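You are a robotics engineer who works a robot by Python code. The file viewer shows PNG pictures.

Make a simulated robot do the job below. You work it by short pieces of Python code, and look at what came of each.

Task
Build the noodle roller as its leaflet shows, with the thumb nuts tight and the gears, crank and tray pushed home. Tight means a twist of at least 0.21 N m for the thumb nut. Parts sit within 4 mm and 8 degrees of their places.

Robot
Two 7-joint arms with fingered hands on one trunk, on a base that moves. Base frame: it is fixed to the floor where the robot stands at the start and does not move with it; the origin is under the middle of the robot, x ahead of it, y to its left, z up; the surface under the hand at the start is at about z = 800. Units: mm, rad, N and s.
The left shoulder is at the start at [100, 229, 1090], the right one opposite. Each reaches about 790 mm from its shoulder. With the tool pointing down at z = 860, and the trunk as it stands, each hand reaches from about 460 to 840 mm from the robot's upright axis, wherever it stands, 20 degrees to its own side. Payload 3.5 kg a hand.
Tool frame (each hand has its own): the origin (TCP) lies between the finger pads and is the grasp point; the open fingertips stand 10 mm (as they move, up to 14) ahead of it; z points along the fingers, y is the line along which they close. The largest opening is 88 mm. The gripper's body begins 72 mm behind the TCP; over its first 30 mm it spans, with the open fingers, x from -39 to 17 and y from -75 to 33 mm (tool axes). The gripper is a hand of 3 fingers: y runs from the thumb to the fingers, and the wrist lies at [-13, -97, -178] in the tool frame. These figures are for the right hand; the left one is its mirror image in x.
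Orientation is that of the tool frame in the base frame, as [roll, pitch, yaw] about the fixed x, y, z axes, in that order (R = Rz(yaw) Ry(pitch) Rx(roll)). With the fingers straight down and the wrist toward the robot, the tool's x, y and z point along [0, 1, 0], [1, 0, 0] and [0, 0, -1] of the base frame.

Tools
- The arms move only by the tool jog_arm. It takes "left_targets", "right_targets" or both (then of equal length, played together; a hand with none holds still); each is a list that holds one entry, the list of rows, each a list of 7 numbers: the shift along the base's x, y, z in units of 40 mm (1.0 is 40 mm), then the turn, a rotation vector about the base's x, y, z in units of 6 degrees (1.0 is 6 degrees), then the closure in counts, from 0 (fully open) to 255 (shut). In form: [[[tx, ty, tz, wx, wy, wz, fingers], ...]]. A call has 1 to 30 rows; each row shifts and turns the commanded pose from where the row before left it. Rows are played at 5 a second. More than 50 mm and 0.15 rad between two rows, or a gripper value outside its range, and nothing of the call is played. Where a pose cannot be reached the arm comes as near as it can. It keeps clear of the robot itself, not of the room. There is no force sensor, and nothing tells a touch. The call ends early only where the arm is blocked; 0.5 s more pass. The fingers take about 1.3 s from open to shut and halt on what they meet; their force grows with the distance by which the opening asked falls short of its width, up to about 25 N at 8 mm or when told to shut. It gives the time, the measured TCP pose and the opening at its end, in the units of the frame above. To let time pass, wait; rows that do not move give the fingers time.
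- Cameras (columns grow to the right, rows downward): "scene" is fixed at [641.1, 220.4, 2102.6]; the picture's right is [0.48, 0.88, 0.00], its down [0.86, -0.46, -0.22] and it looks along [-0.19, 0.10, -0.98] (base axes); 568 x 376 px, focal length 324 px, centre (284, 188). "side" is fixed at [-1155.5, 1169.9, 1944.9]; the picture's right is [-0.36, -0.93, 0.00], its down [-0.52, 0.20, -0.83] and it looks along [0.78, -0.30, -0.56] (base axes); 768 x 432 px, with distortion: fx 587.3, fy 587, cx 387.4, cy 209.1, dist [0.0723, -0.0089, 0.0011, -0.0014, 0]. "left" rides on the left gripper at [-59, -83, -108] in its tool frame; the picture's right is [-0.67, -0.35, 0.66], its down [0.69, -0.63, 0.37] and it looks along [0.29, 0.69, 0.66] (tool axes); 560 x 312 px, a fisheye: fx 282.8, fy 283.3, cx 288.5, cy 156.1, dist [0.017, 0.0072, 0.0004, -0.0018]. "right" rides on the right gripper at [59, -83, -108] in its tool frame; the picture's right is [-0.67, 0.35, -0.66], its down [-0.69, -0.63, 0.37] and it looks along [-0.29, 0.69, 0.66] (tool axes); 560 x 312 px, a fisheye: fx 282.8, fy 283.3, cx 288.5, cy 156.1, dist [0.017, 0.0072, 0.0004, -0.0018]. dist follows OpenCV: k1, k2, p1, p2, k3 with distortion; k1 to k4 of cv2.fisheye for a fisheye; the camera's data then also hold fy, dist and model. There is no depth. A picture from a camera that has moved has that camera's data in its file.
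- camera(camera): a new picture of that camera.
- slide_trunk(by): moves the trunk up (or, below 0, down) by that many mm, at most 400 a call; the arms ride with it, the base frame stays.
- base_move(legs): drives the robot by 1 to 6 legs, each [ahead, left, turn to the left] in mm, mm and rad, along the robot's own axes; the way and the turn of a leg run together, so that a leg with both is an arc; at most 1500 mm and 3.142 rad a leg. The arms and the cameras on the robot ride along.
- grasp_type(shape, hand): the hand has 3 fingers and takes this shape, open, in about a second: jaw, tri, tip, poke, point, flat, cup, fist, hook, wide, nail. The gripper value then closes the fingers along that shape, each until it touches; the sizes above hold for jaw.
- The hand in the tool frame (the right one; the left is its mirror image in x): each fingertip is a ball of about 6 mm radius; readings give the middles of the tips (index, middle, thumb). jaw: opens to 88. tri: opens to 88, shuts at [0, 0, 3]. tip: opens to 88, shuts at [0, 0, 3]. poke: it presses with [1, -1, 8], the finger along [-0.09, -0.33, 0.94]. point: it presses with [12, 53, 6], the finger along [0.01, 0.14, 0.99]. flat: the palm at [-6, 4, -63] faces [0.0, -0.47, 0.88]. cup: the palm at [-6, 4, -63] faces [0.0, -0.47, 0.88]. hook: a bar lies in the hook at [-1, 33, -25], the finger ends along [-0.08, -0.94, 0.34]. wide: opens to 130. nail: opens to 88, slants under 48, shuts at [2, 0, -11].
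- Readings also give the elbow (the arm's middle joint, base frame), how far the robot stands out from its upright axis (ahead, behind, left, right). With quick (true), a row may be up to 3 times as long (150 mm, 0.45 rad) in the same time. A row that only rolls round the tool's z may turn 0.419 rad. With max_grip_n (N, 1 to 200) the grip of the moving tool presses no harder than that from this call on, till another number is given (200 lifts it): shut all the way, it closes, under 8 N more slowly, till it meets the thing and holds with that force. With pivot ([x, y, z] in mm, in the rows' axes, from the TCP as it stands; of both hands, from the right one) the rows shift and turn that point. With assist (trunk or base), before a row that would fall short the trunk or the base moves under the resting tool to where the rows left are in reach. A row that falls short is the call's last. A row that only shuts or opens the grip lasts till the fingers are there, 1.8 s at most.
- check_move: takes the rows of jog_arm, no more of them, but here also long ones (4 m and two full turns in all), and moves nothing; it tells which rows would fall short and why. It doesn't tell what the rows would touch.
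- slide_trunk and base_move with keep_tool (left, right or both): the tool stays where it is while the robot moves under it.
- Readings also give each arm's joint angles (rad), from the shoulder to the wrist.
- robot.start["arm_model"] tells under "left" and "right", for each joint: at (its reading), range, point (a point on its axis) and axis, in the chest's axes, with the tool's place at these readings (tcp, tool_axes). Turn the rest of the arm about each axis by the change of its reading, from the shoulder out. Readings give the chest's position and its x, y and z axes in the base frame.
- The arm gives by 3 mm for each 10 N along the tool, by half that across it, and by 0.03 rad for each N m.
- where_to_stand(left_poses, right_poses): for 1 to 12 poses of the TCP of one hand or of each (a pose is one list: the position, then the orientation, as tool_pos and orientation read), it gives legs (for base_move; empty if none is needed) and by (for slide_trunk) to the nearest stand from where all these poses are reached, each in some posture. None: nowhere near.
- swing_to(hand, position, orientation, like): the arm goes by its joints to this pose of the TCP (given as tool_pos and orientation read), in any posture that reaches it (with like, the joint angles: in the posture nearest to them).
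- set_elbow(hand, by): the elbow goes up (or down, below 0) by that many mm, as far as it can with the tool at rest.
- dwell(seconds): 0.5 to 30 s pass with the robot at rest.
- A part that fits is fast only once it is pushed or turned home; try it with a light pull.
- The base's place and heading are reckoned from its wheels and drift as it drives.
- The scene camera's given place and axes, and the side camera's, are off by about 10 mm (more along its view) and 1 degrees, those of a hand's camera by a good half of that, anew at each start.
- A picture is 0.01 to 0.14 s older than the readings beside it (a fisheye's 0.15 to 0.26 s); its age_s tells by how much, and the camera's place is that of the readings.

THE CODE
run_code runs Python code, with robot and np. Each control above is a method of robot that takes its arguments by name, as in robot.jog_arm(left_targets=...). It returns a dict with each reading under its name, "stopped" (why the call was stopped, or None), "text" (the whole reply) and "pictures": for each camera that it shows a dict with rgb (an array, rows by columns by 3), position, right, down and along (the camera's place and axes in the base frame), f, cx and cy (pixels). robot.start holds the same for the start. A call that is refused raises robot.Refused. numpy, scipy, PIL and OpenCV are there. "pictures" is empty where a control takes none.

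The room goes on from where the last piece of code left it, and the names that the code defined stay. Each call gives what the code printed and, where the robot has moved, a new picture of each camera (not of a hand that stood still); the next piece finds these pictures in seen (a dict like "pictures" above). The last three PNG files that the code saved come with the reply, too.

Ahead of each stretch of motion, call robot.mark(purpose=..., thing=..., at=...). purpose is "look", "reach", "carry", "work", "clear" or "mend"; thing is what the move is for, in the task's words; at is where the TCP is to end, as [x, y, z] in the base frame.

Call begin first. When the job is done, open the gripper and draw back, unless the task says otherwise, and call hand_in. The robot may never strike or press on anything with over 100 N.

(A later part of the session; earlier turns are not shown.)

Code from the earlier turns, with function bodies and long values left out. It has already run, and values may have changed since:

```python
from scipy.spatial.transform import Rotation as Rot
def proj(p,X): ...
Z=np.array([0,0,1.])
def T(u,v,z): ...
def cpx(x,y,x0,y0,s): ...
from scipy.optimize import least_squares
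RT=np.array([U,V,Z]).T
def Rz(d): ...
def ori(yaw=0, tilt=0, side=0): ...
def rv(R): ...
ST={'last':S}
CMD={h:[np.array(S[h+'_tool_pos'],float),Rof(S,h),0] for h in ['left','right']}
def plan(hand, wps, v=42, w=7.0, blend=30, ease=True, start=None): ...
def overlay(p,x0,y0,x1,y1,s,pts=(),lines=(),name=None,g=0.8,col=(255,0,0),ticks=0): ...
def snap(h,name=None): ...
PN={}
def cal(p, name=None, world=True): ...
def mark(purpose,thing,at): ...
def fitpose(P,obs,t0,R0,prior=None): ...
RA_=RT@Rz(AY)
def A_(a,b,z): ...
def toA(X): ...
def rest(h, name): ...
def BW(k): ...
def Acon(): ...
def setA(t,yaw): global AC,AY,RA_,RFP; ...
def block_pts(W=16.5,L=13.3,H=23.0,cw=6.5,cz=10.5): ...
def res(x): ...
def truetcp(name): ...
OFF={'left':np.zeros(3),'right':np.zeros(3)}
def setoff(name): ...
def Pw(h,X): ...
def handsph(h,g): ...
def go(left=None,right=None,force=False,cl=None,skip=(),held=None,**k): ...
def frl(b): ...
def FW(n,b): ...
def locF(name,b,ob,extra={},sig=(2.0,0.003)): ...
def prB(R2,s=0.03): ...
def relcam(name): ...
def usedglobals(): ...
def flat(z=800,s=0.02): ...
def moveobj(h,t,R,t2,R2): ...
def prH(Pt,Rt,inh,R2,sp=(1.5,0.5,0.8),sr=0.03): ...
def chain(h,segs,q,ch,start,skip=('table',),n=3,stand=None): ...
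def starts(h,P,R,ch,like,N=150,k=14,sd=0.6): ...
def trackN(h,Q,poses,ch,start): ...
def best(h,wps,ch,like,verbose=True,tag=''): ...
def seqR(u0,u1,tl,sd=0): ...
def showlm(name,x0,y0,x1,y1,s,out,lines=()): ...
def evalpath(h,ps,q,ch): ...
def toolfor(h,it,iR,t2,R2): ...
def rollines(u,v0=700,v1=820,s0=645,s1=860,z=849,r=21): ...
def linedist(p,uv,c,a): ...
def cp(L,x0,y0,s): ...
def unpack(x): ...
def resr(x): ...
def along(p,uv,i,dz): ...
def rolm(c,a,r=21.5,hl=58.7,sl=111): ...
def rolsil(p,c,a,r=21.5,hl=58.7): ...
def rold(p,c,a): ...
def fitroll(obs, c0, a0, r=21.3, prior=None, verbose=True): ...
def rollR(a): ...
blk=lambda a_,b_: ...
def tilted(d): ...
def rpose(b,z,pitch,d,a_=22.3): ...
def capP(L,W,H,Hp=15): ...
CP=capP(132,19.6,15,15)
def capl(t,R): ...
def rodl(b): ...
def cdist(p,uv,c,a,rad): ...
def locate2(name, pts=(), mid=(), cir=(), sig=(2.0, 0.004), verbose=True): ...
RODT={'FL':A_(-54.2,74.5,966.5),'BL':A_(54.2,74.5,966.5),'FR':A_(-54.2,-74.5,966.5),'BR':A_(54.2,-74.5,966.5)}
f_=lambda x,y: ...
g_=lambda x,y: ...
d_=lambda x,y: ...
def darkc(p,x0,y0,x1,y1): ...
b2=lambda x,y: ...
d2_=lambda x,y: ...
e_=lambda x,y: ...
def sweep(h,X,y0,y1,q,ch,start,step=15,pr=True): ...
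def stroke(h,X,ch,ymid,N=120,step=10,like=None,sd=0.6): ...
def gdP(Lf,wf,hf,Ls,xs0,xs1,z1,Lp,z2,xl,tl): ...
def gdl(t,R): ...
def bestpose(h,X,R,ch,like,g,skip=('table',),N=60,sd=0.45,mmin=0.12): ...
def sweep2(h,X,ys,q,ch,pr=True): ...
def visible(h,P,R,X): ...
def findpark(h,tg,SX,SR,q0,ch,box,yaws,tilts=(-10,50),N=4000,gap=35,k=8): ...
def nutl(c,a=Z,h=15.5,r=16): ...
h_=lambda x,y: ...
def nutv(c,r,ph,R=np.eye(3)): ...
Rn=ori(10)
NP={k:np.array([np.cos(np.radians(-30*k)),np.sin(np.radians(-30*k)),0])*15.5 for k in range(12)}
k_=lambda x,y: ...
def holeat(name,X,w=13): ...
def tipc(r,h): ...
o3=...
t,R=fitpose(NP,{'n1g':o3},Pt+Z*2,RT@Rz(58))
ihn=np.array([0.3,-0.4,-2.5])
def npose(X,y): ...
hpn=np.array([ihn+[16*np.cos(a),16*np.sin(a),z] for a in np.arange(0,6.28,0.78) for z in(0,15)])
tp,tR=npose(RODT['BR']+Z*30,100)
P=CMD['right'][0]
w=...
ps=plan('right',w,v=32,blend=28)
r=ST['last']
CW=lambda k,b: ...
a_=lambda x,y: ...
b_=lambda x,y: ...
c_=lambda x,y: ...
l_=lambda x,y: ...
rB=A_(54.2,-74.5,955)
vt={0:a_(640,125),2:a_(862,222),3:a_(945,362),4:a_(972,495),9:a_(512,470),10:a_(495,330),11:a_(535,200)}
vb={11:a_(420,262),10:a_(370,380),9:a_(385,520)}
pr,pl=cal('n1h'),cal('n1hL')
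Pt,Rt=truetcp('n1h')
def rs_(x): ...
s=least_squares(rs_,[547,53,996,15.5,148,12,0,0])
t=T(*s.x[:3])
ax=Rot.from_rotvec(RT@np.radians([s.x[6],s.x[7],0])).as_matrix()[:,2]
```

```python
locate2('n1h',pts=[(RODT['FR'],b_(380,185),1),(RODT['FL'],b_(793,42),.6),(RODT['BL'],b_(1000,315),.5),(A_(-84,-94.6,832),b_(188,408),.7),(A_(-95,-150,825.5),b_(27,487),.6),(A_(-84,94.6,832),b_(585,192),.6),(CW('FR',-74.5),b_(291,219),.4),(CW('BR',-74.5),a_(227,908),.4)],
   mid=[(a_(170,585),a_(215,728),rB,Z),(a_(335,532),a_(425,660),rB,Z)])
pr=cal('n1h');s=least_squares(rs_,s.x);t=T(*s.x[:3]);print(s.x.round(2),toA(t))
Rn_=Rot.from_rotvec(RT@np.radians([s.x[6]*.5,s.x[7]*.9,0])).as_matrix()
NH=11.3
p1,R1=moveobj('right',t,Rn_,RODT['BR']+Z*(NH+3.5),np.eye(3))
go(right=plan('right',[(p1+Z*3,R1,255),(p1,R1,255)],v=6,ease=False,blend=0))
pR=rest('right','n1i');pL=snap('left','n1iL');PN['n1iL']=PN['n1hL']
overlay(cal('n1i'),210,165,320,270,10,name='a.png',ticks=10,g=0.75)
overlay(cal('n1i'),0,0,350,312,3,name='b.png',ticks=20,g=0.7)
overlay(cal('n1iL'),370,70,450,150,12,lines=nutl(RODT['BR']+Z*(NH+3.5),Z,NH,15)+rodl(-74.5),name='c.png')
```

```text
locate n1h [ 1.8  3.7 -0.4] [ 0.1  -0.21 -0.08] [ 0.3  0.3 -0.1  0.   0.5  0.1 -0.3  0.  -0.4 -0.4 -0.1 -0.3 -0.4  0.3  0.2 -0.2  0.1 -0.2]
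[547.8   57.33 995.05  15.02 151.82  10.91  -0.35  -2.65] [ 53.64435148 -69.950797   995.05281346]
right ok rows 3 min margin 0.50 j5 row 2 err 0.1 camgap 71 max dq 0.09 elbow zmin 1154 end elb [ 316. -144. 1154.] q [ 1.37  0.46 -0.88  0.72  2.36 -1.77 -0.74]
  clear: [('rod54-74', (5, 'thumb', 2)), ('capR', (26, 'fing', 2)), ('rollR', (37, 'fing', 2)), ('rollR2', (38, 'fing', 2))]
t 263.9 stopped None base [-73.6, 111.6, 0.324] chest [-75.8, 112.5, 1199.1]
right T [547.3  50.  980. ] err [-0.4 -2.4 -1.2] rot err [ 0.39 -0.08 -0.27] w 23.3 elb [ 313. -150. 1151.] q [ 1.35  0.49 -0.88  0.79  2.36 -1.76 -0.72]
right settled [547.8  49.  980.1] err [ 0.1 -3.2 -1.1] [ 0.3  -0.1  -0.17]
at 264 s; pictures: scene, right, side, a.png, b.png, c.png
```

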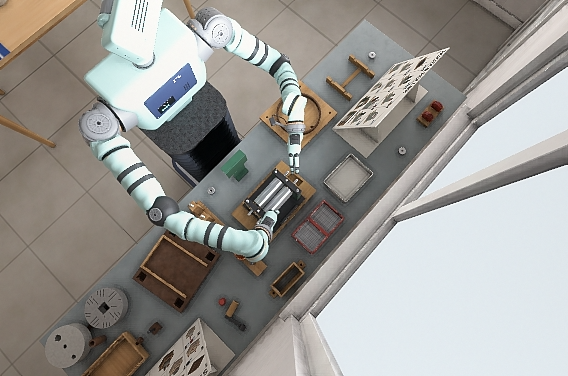

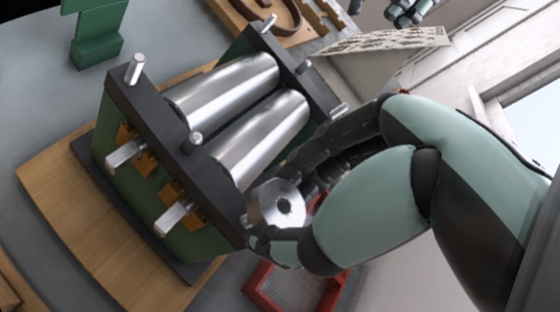

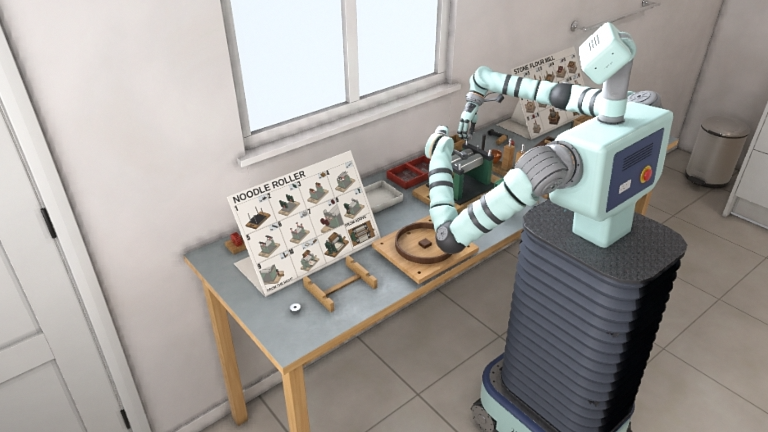

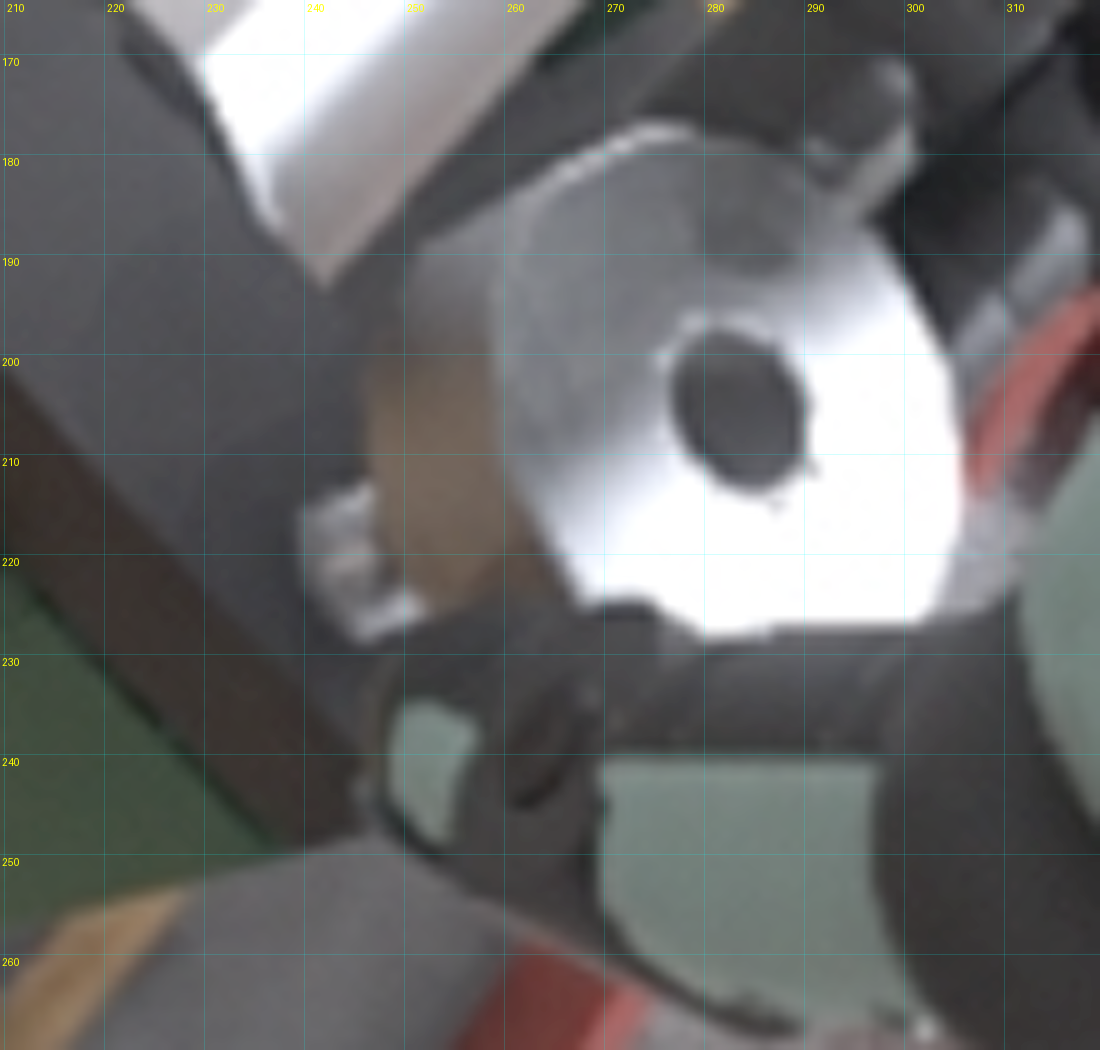

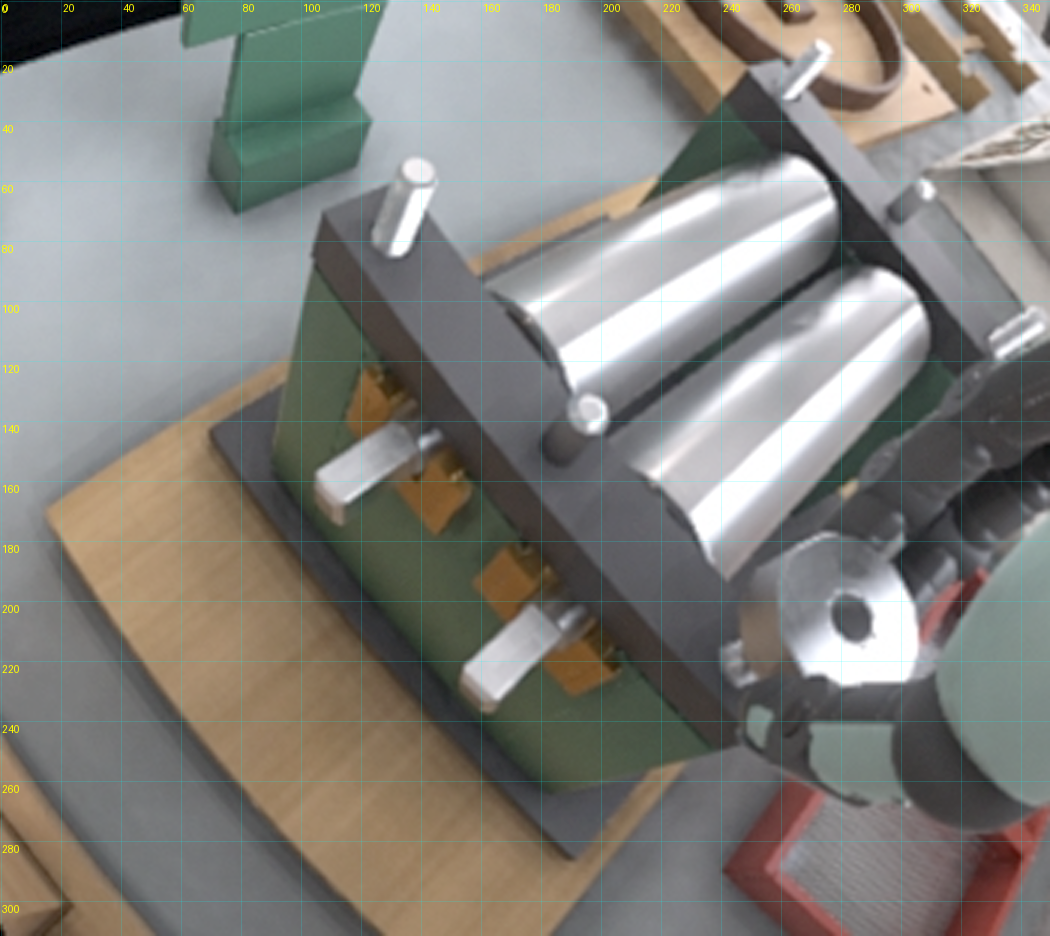

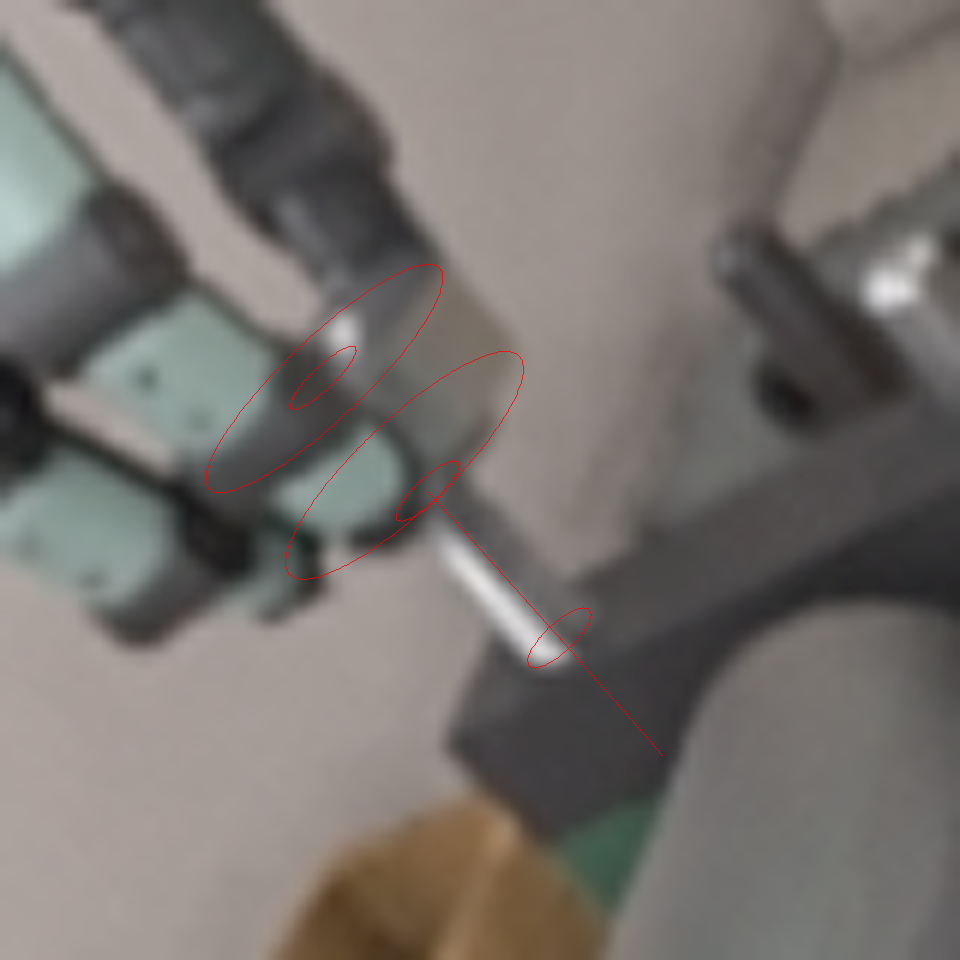

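```python
b_=lambda x,y:np.array(cpx(x,y,0,0,3));l_=lambda x,y:np.array(cpx(x,y,370,70,12))
locate2('n1i',pts=[(RODT['FR'],b_(419,171),1),(RODT['FL'],b_(821,48),.6),(RODT['BL'],b_(1038,316),.4),(A_(-84,-94.6,832),b_(209,431),.7),(A_(-95,-150,825.5),b_(46,513),.6),(A_(84,-94.6,832),b_(573,859),.5),(CW('FR',-74.5),b_(323,214),.4),(CW('BRb',-74.5),a_(285,853),.4)],
   mid=[(a_(350,490),a_(400,630),rB,Z)])
pr,pl=cal('n1i'),cal('n1iL')
vt={0:a_(645,120),2:a_(862,222),3:a_(945,362),4:a_(968,495),9:a_(508,470),10:a_(490,330),11:a_(532,195)};vb={11:a_(418,255),10:a_(365,375),9:a_(380,520)}
def fitnut(pr,vt,vb,cuv,x0,pl=None,lb=None,ls=None,extra=None):
    def rs_(x):
        c=T(*x[:3]);Rn_=Rot.from_rotvec(RT@np.radians([x[4],x[5],0])).as_matrix();V_=nutv(c,15.03,x[3],Rn_);ax=Rn_[:,2]
        o=[(proj(pr,[V_[k] for k in vt])-np.array(list(vt.values()))).ravel(),2*(proj(pr,c)-cuv).ravel(),x[4:6]/6]
        if vb: o.append(0.6*(proj(pr,[V_[k]-ax*11 for k in vb])-np.array(list(vb.values()))).ravel())
        if lb: o.append(cdist(pl,lb,c-ax*11,ax,14.8))
        if ls: o.append(linedist(pl,np.array(ls),c,ax)-14.8)
        if extra: o.append(extra(c,ax))
        return np.concatenate(o)
    s=least_squares(rs_,x0);t=T(*s.x[:3]);print(s.x.round(2),s.fun.std().round(2),'A',toA(t).round(2));return t,Rot.from_rotvec(RT@np.radians([s.x[4],s.x[5],0])).as_matrix()
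t,Rn_=fitnut(pr,vt,vb,a_(739,408),[548,53,981,151,0,0],pl,[l_(518,345),l_(495,420),l_(445,475)],[l_(445,265),l_(505,325)])
print(Rt.T@(t-truetcp('n1i')[0]))
```

```text
locate n1i [ 1.4  2.6 -1.4] [ 0.07 -0.02  0.07] [ 0.1  0.3 -0.2  0.3  0.4  0.2  0.1 -0.1 -0.7 -0.5  0.5  0.  -0.3  0.1  0.4 -0.  -0.1]
[548.37  51.18 981.11 151.71   0.88   0.39] 0.52 A [ 54.14 -76.11 981.11]
[ 0.83229131 -0.1290084  -2.53808122]
at 264 s; pictures: none, as the robot has not moved
```

```python
P,R0,g=CMD['right']
p1=P+RA_@np.array([0.05,1.4,0])
r=go(right=[(p1-Z*1,R0,255),(p1-Z*2,R0,255),(p1-Z*4,R0,255),(p1-Z*6,R0,255)]);print(r['right_fingertips'])
pR=rest('right','n1j');pL=snap('left','n1jL');PN['n1jL']=PN['n1hL']
overlay(cal('n1j'),210,165,320,270,10,name='a.png',ticks=10,g=0.75)
overlay(cal('n1j'),0,0,350,312,3,name='b.png',ticks=20,g=0.7)
overlay(cal('n1jL'),370,70,450,150,12,lines=nutl(RODT['BR']+Z*(NH-2.5),Z,NH,15)+rodl(-74.5),name='c.png')
```

```text
right ok rows 4 min margin 0.50 j5 row 0 err 0.0 camgap 71 max dq 0.06 elbow zmin 1151 end elb [ 316. -142. 1151.] q [ 1.37  0.46 -0.88  0.72  2.35 -1.77 -0.75]
  clear: [('rod54-74', (-1, 'thumb', 3)), ('capR', (20, 'fing', 3)), ('rollR', (31, 'fing', 3)), ('rollR2', (33, 'fing', 3))]
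t 264.9 stopped None base [-73.6, 111.6, 0.324] chest [-76.0, 112.4, 1199.0]
right T [548.2  50.2 973.1] err [ 0.5 -3.6 -2.1] rot err [ 0.37  0.04 -0.27] w 23.0 elb [ 314. -149. 1149.] q [ 1.35  0.48 -0.88  0.76  2.35 -1.76 -0.74]
[[4.3, 17.7, 3.5], [-9.3, 16.2, 3.0], [0.2, -18.0, 2.2]]
right settled [548.6  50.9 974.3] err [ 0.9 -2.7 -0.9] [ 0.24 -0.05 -0.2 ]
at 265 s; pictures: scene, right, side, a.png, b.png, c.png
```

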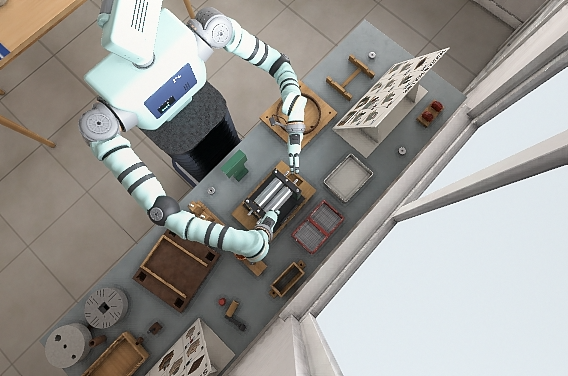

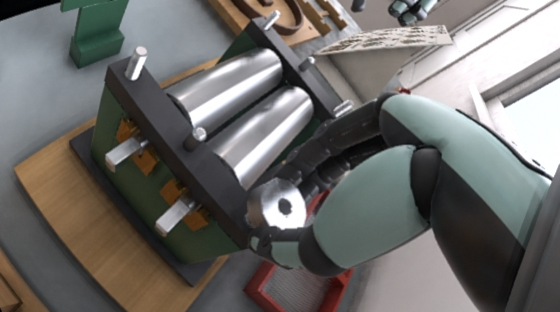

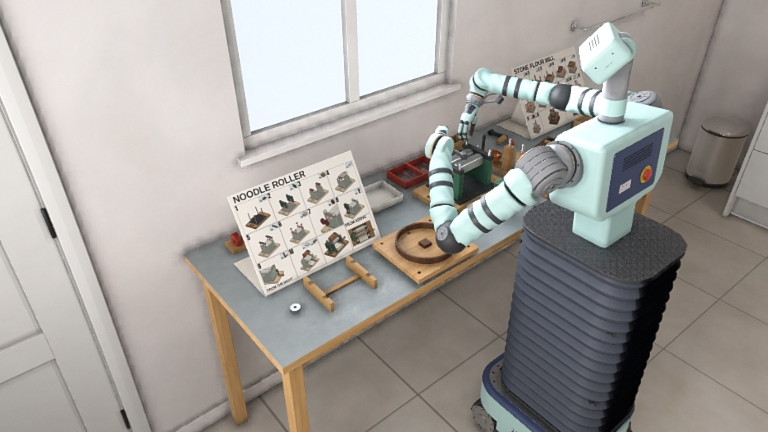

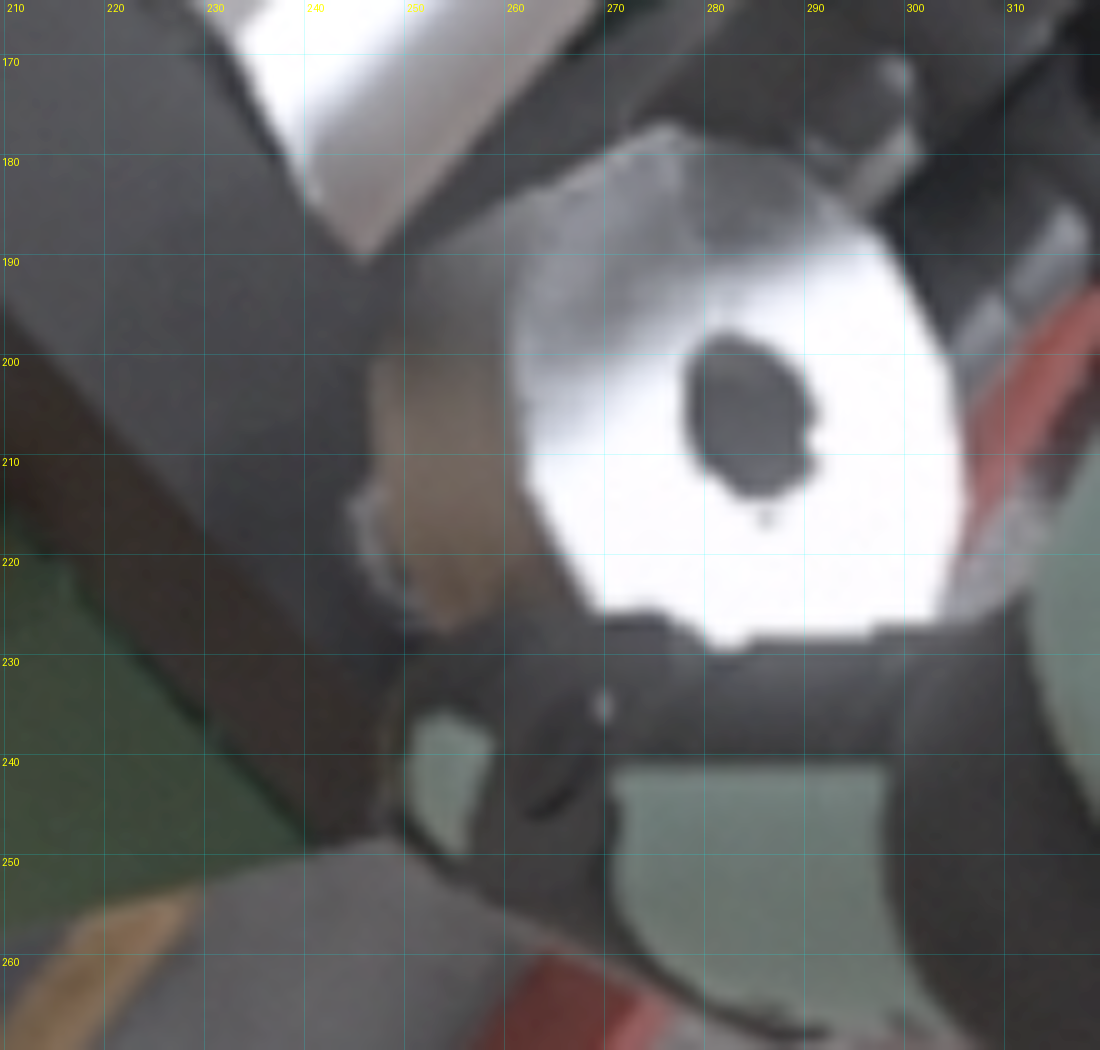

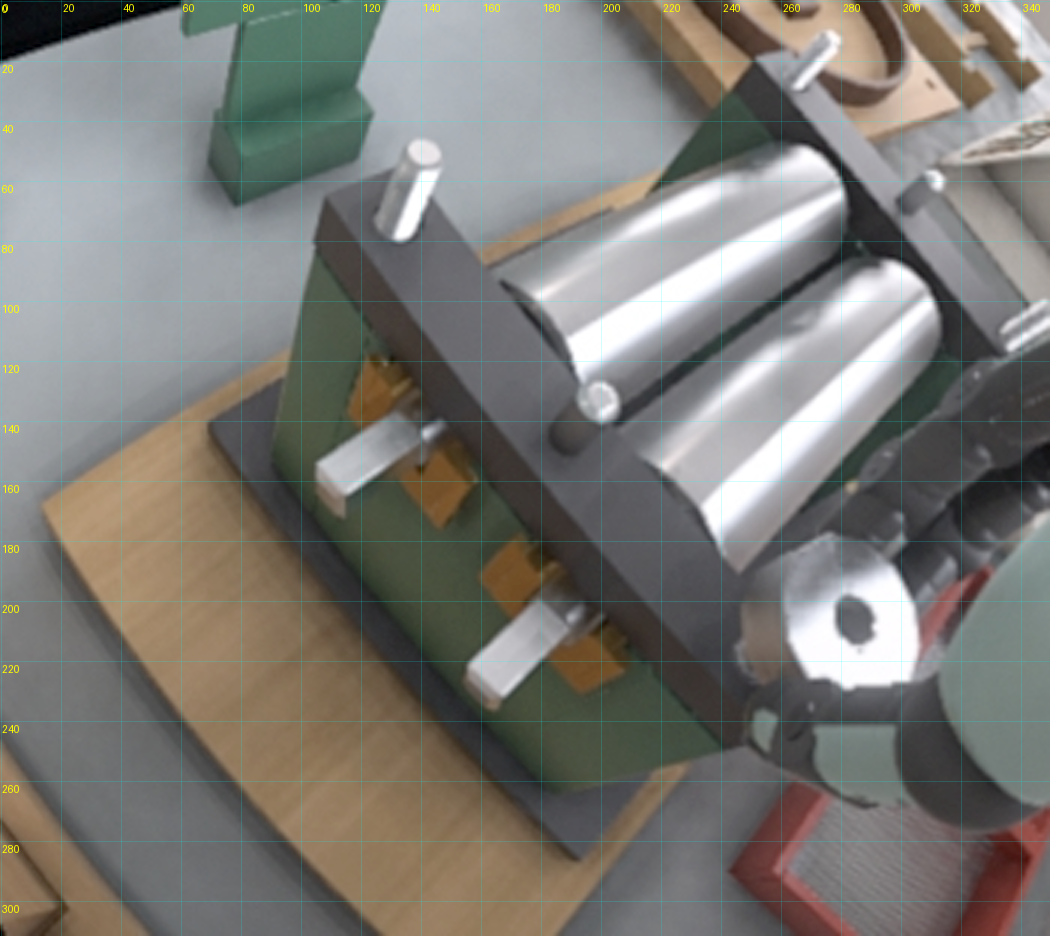

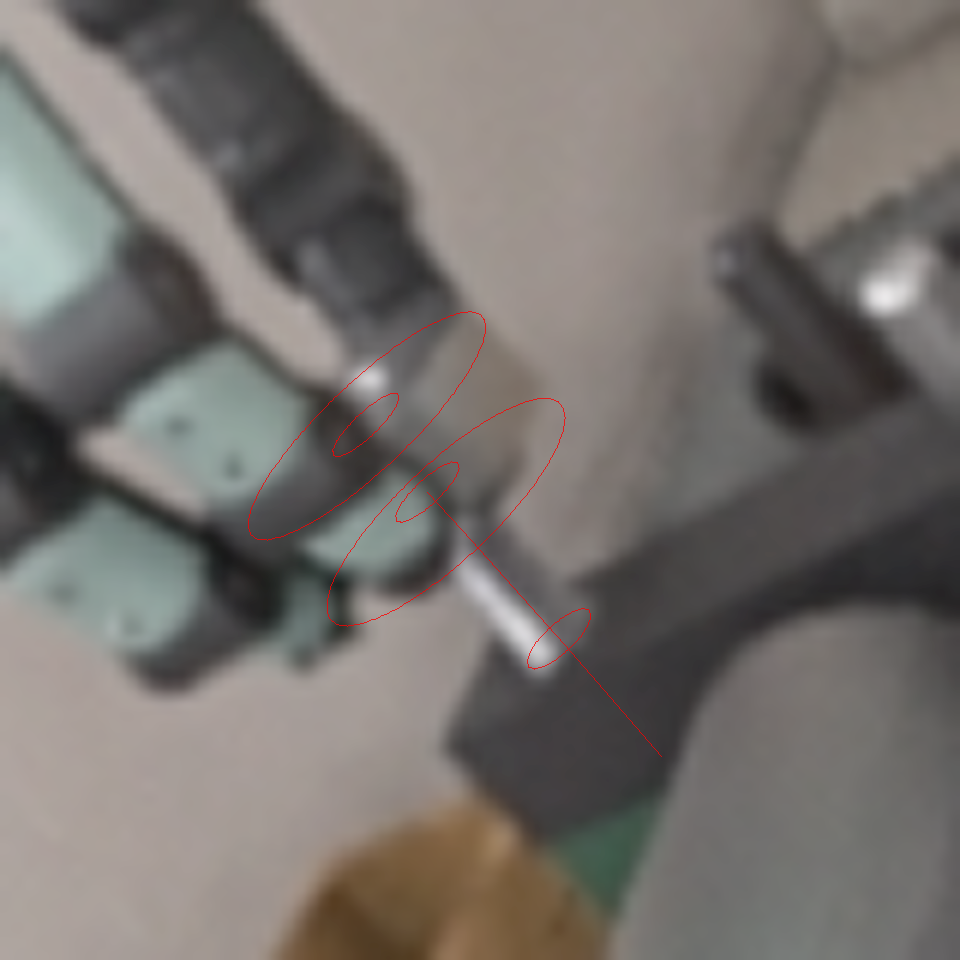

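```python
locate2('n1j',pts=[(RODT['FR'],b_(424,153),1),(RODT['FL'],b_(829,38),.6),(A_(-84,-94.6,832),b_(208,426),.7),(A_(-95,-150,825.5),b_(42,508),.6),(A_(84,-94.6,832),b_(578,861),.5),(CW('FR',-74.5),b_(327,199),.4),(CW('BRb',-74.5),a_(322,852),.4),(A_(0,-74.5,961),b_(599,400),.4)])
pr,pl=cal('n1j'),cal('n1jL')
vt={0:a_(668,120),2:a_(875,230),3:a_(945,362),4:a_(968,500),9:a_(523,475),10:a_(510,335),11:a_(550,188)};vb={11:a_(420,250),10:a_(370,378),9:a_(385,520)}
t,Rn_=fitnut(pr,vt,vb,a_(749,414),[548,53,976,151,0,0],pl,[l_(545,385),l_(522,455),l_(492,505)],[l_(470,310),l_(530,368)])
print(toA(t-Rn_[:,2]*11),Rt.T@(t-truetcp('n1j')[0]))
overlay(pr,210,165,320,270,9,lines=nutl(t,Rn_[:,2],11,15)+rodl(-74.5),name='a.png',g=0.7)
```

```text
locate n1j [ 1.1  1.  -0.9] [ 0.03 -0.18  0.  ] [ 0.1  0.2 -0.   0.2  0.1 -0.3 -0.6 -0.5  0.6 -0.  -0.5  0.   0.4 -0.3 -0.2  0.2]
[549.13  51.88 975.99 152.01   0.83   3.49] 0.51 A [ 54.91 -75.42 975.99]
[ 54.24071812 -75.25198622 965.01514873] [ 0.2695689  -0.04127849 -2.64915187]
at 265 s; pictures: a.png
```

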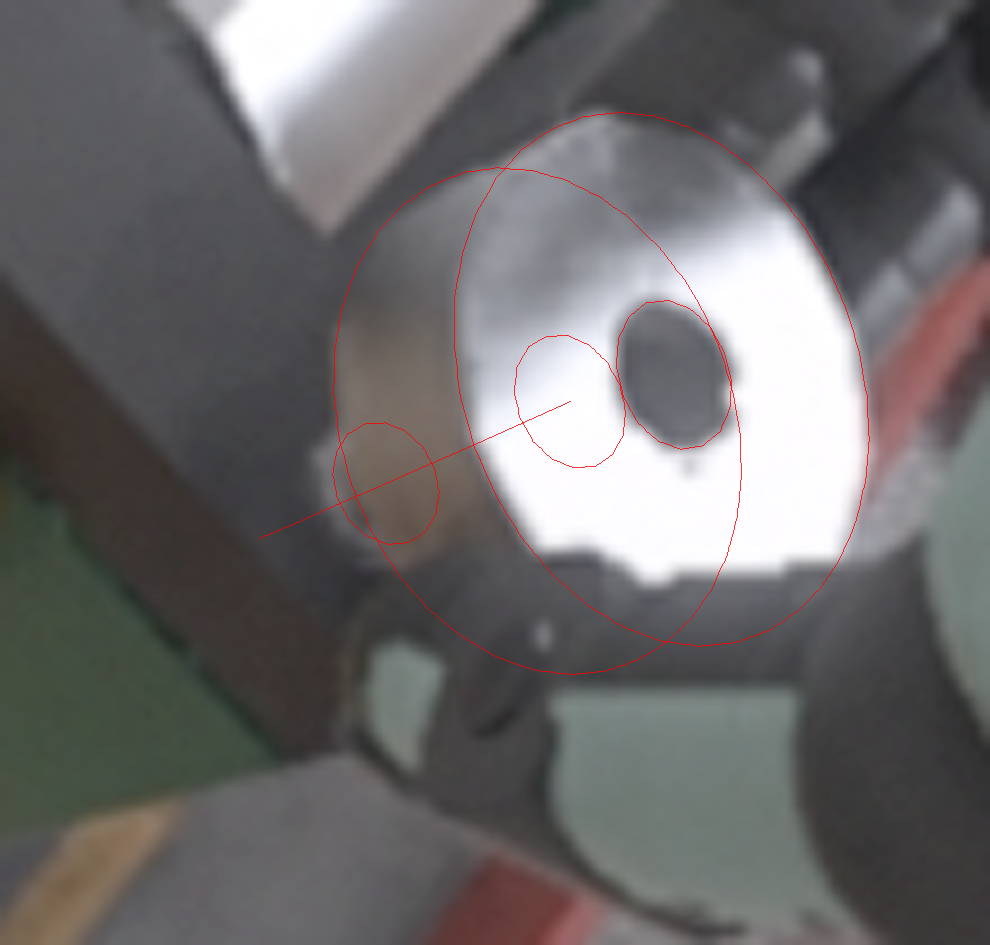

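```python
mark('work','thumb nut',RODT['BR'])
P,R0,g=CMD['right']
print(np.degrees(RT.T@rv(R0@ori(100).T)))
p1=P+RA_@np.array([-0.6,0.6,-0.7])
ps=[(p1,ori(100),255)]+[(p1-Z*0.15*k,ori(100-8*k),255) for k in range(1,7)]
r=go(right=ps);print(r['right_fingertips'])
pR=rest('right','n1k');pL=snap('left','n1kL');PN['n1kL']=PN['n1hL']
overlay(cal('n1k'),210,165,320,270,10,name='a.png',ticks=10,g=0.75)
overlay(cal('n1k'),0,0,400,312,3,name='b.png',ticks=20,g=0.7)
overlay(cal('n1kL'),370,70,450,150,12,lines=nutl(RODT['BR']+Z*(NH-2.5),Z,NH,15)+rodl(-74.5),name='c.png')
```

```text
[ 0.17166632  2.38365295 -0.        ]
right ok rows 7 min margin 0.56 j5 row 0 err 0.1 camgap 74 max dq 0.22 elbow zmin 1138 end elb [ 290. -229. 1148.] q [ 1.27  0.74 -1.05  1.4   1.69 -1.12  0.25]
  clear: [('rod54-74', (-2, 'thumb', 6)), ('capR', (19, 'fing', 6)), ('rollR', (30, 'fing', 0)), ('rollR2', (32, 'fing', 0))]
t 266.7 stopped None base [-73.6, 111.6, 0.324] chest [-75.3, 112.0, 1197.3]
right T [546.3  50.7 972.3] err [-0.8 -3.7 -1.3] rot err [ 0.17 -0.21 -0.16] w 22.9 elb [ 290. -232. 1149.] q [ 1.26  0.77 -1.05  1.44  1.68 -1.12  0.27]
[[4.3, 17.7, 3.5], [-9.3, 16.2, 3.0], [0.2, -18.0, 2.2]]
right settled [546.5  52.3 971.7] err [-0.7 -1.9 -1.9] [ 0.2  -0.36 -0.19]
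at 267 s; pictures: scene, right, side, a.png, b.png, c.png
```

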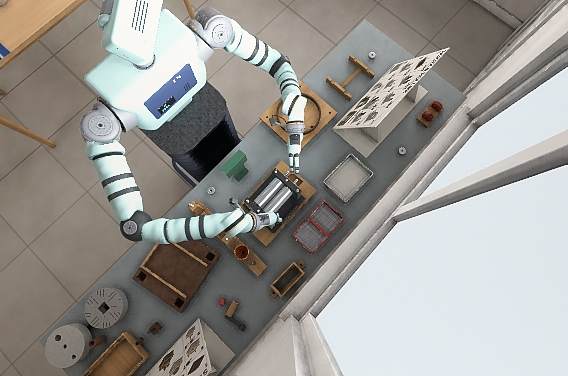

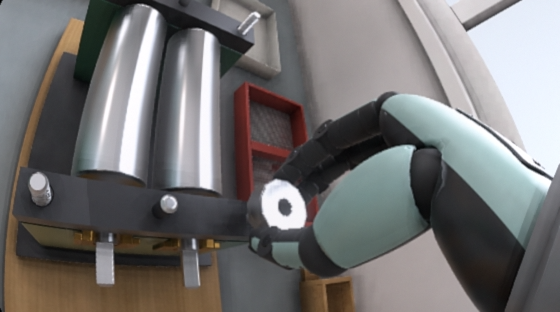

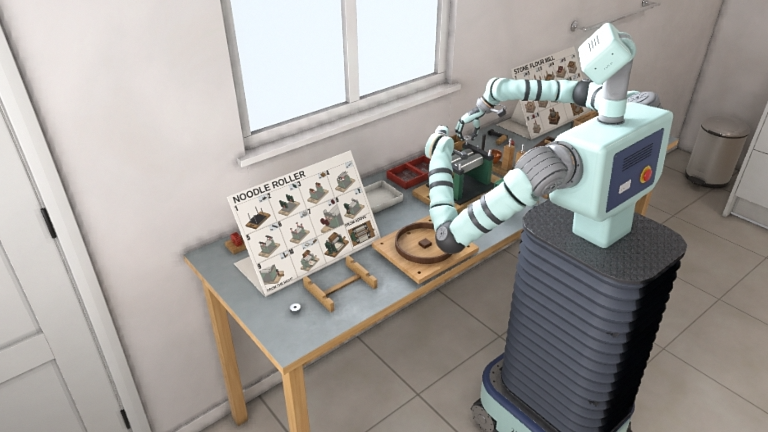

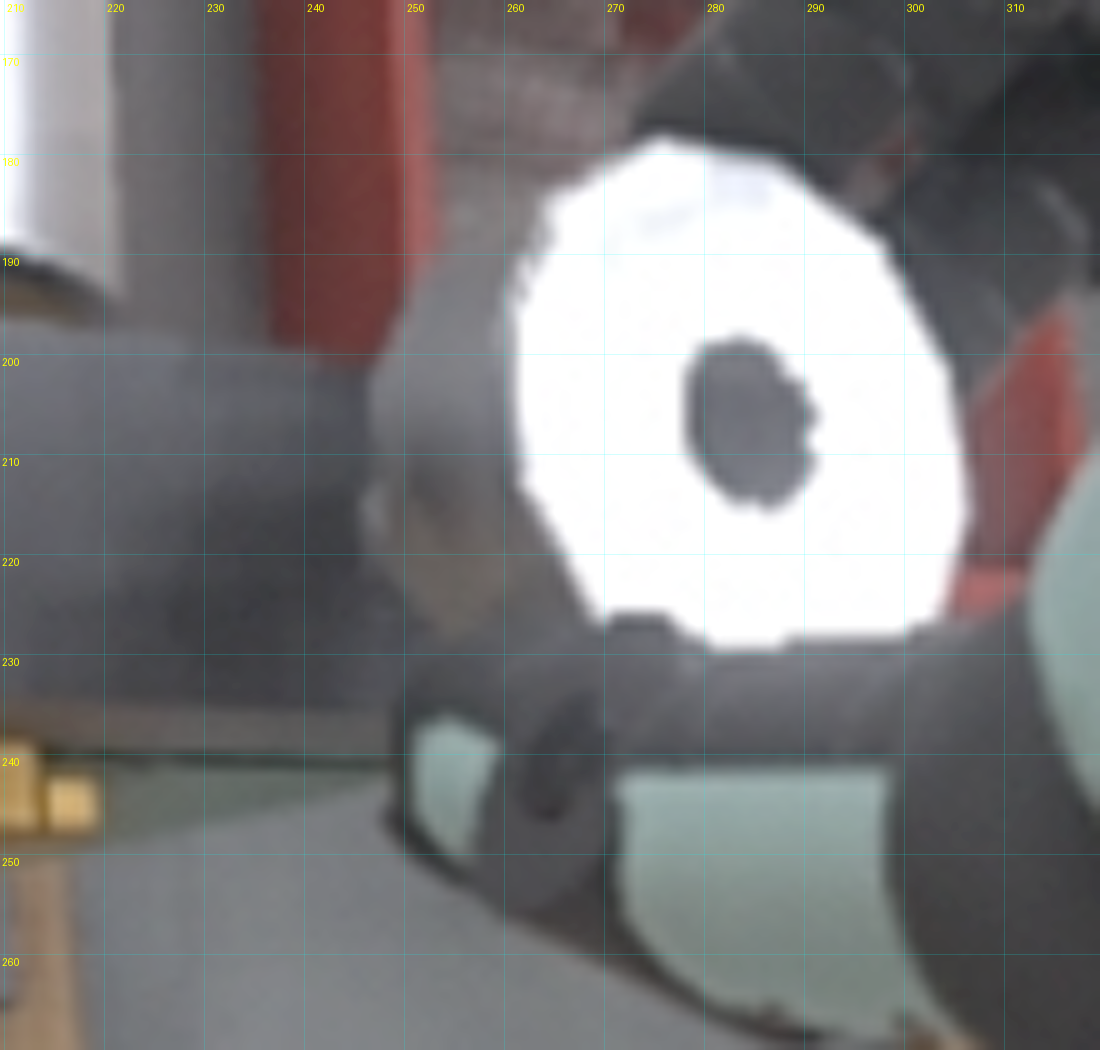

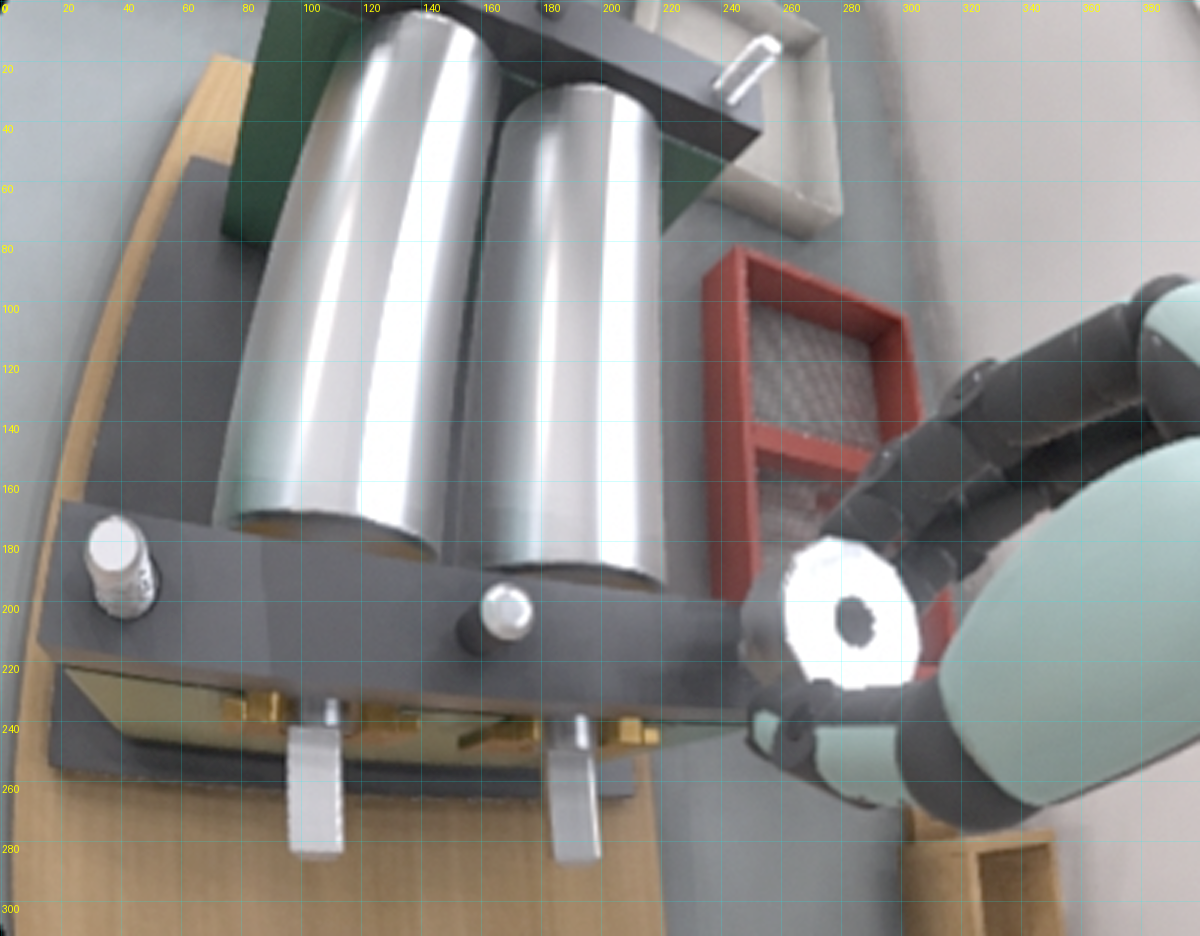

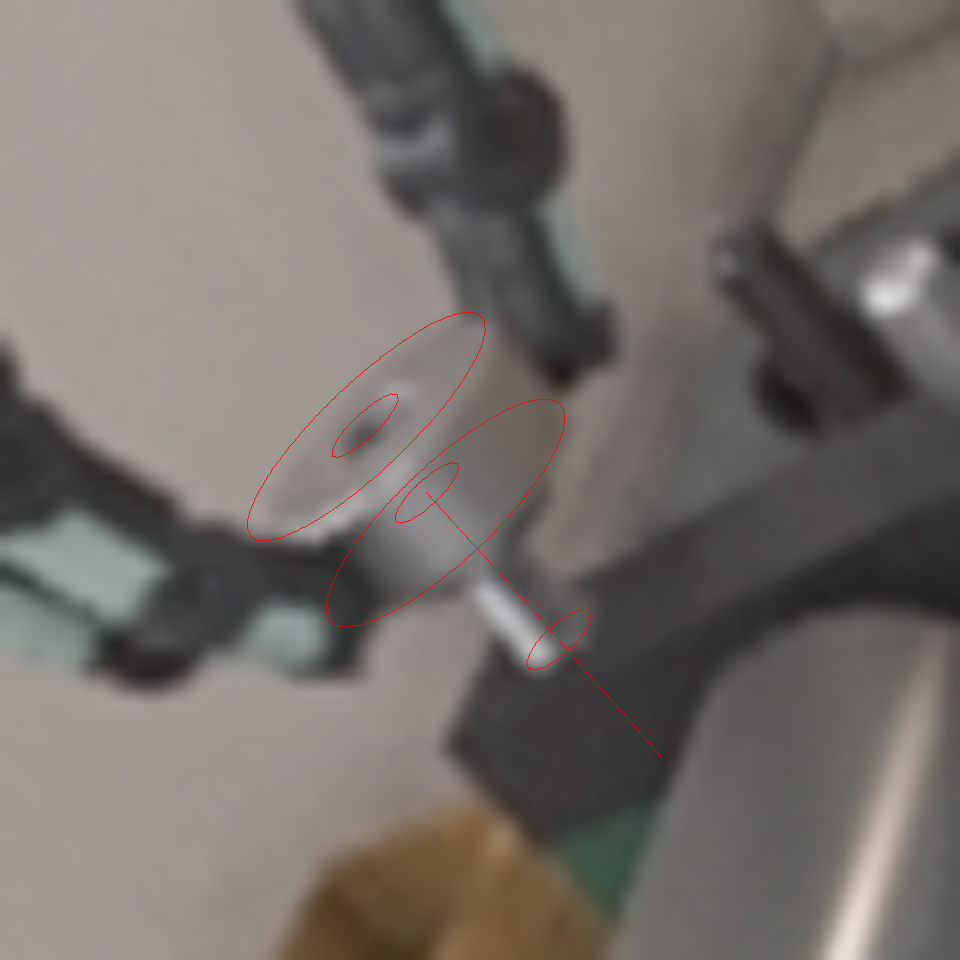

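```python
P,R0,g=CMD['right']
ps=[(P-Z*0.45*k,ori(52-15*k),255) for k in range(1,8)]
try:
    r=go(right=ps)
except Exception as e:
    print('ERR',e)
print(r['right_fingertips'])
pR=rest('right','n1l');pL=snap('left','n1lL');PN['n1lL']=PN['n1hL']
overlay(cal('n1l'),210,165,320,270,10,name='a.png',ticks=10,g=0.75)
overlay(cal('n1lL'),370,70,450,150,12,lines=nutl(RODT['BR']+Z*(NH-2.5),Z,NH,15)+rodl(-74.5),name='c.png')
```

```text
right ok rows 7 min margin 0.24 j7 row 6 err 0.0 camgap 100 max dq 0.43 elbow zmin 1156 end elb [ 324. -115. 1183.] q [ 1.54  0.42 -1.35  1.22  1.69 -2.16  2.76]
  clear: [('rod54-74', (-4, 'thumb', 5)), ('capR', (15, 'fing', 6)), ('rollR', (27, 'thumb', 6)), ('frameR', (29, 'fing', 6))]
t 268.5 stopped None base [-73.6, 111.6, 0.324] chest [-75.6, 112.8, 1197.9]
right T [546.9  51.3 970. ] err [-0.2 -3.1 -0.5] rot err [ 0.05 -0.32 -0.07] w 22.6 elb [ 323. -120. 1178.] q [ 1.52  0.44 -1.33  1.25  1.69 -2.19  2.78]
[[4.3, 17.7, 3.5], [-9.3, 16.2, 3.0], [-0.5, -18.2, 2.7]]
right settled [547.3  51.2 970.8] err [ 0.2 -3.   0.3] [-0.02 -0.3  -0.07]
at 268 s; pictures: scene, right, side, a.png, c.png
```

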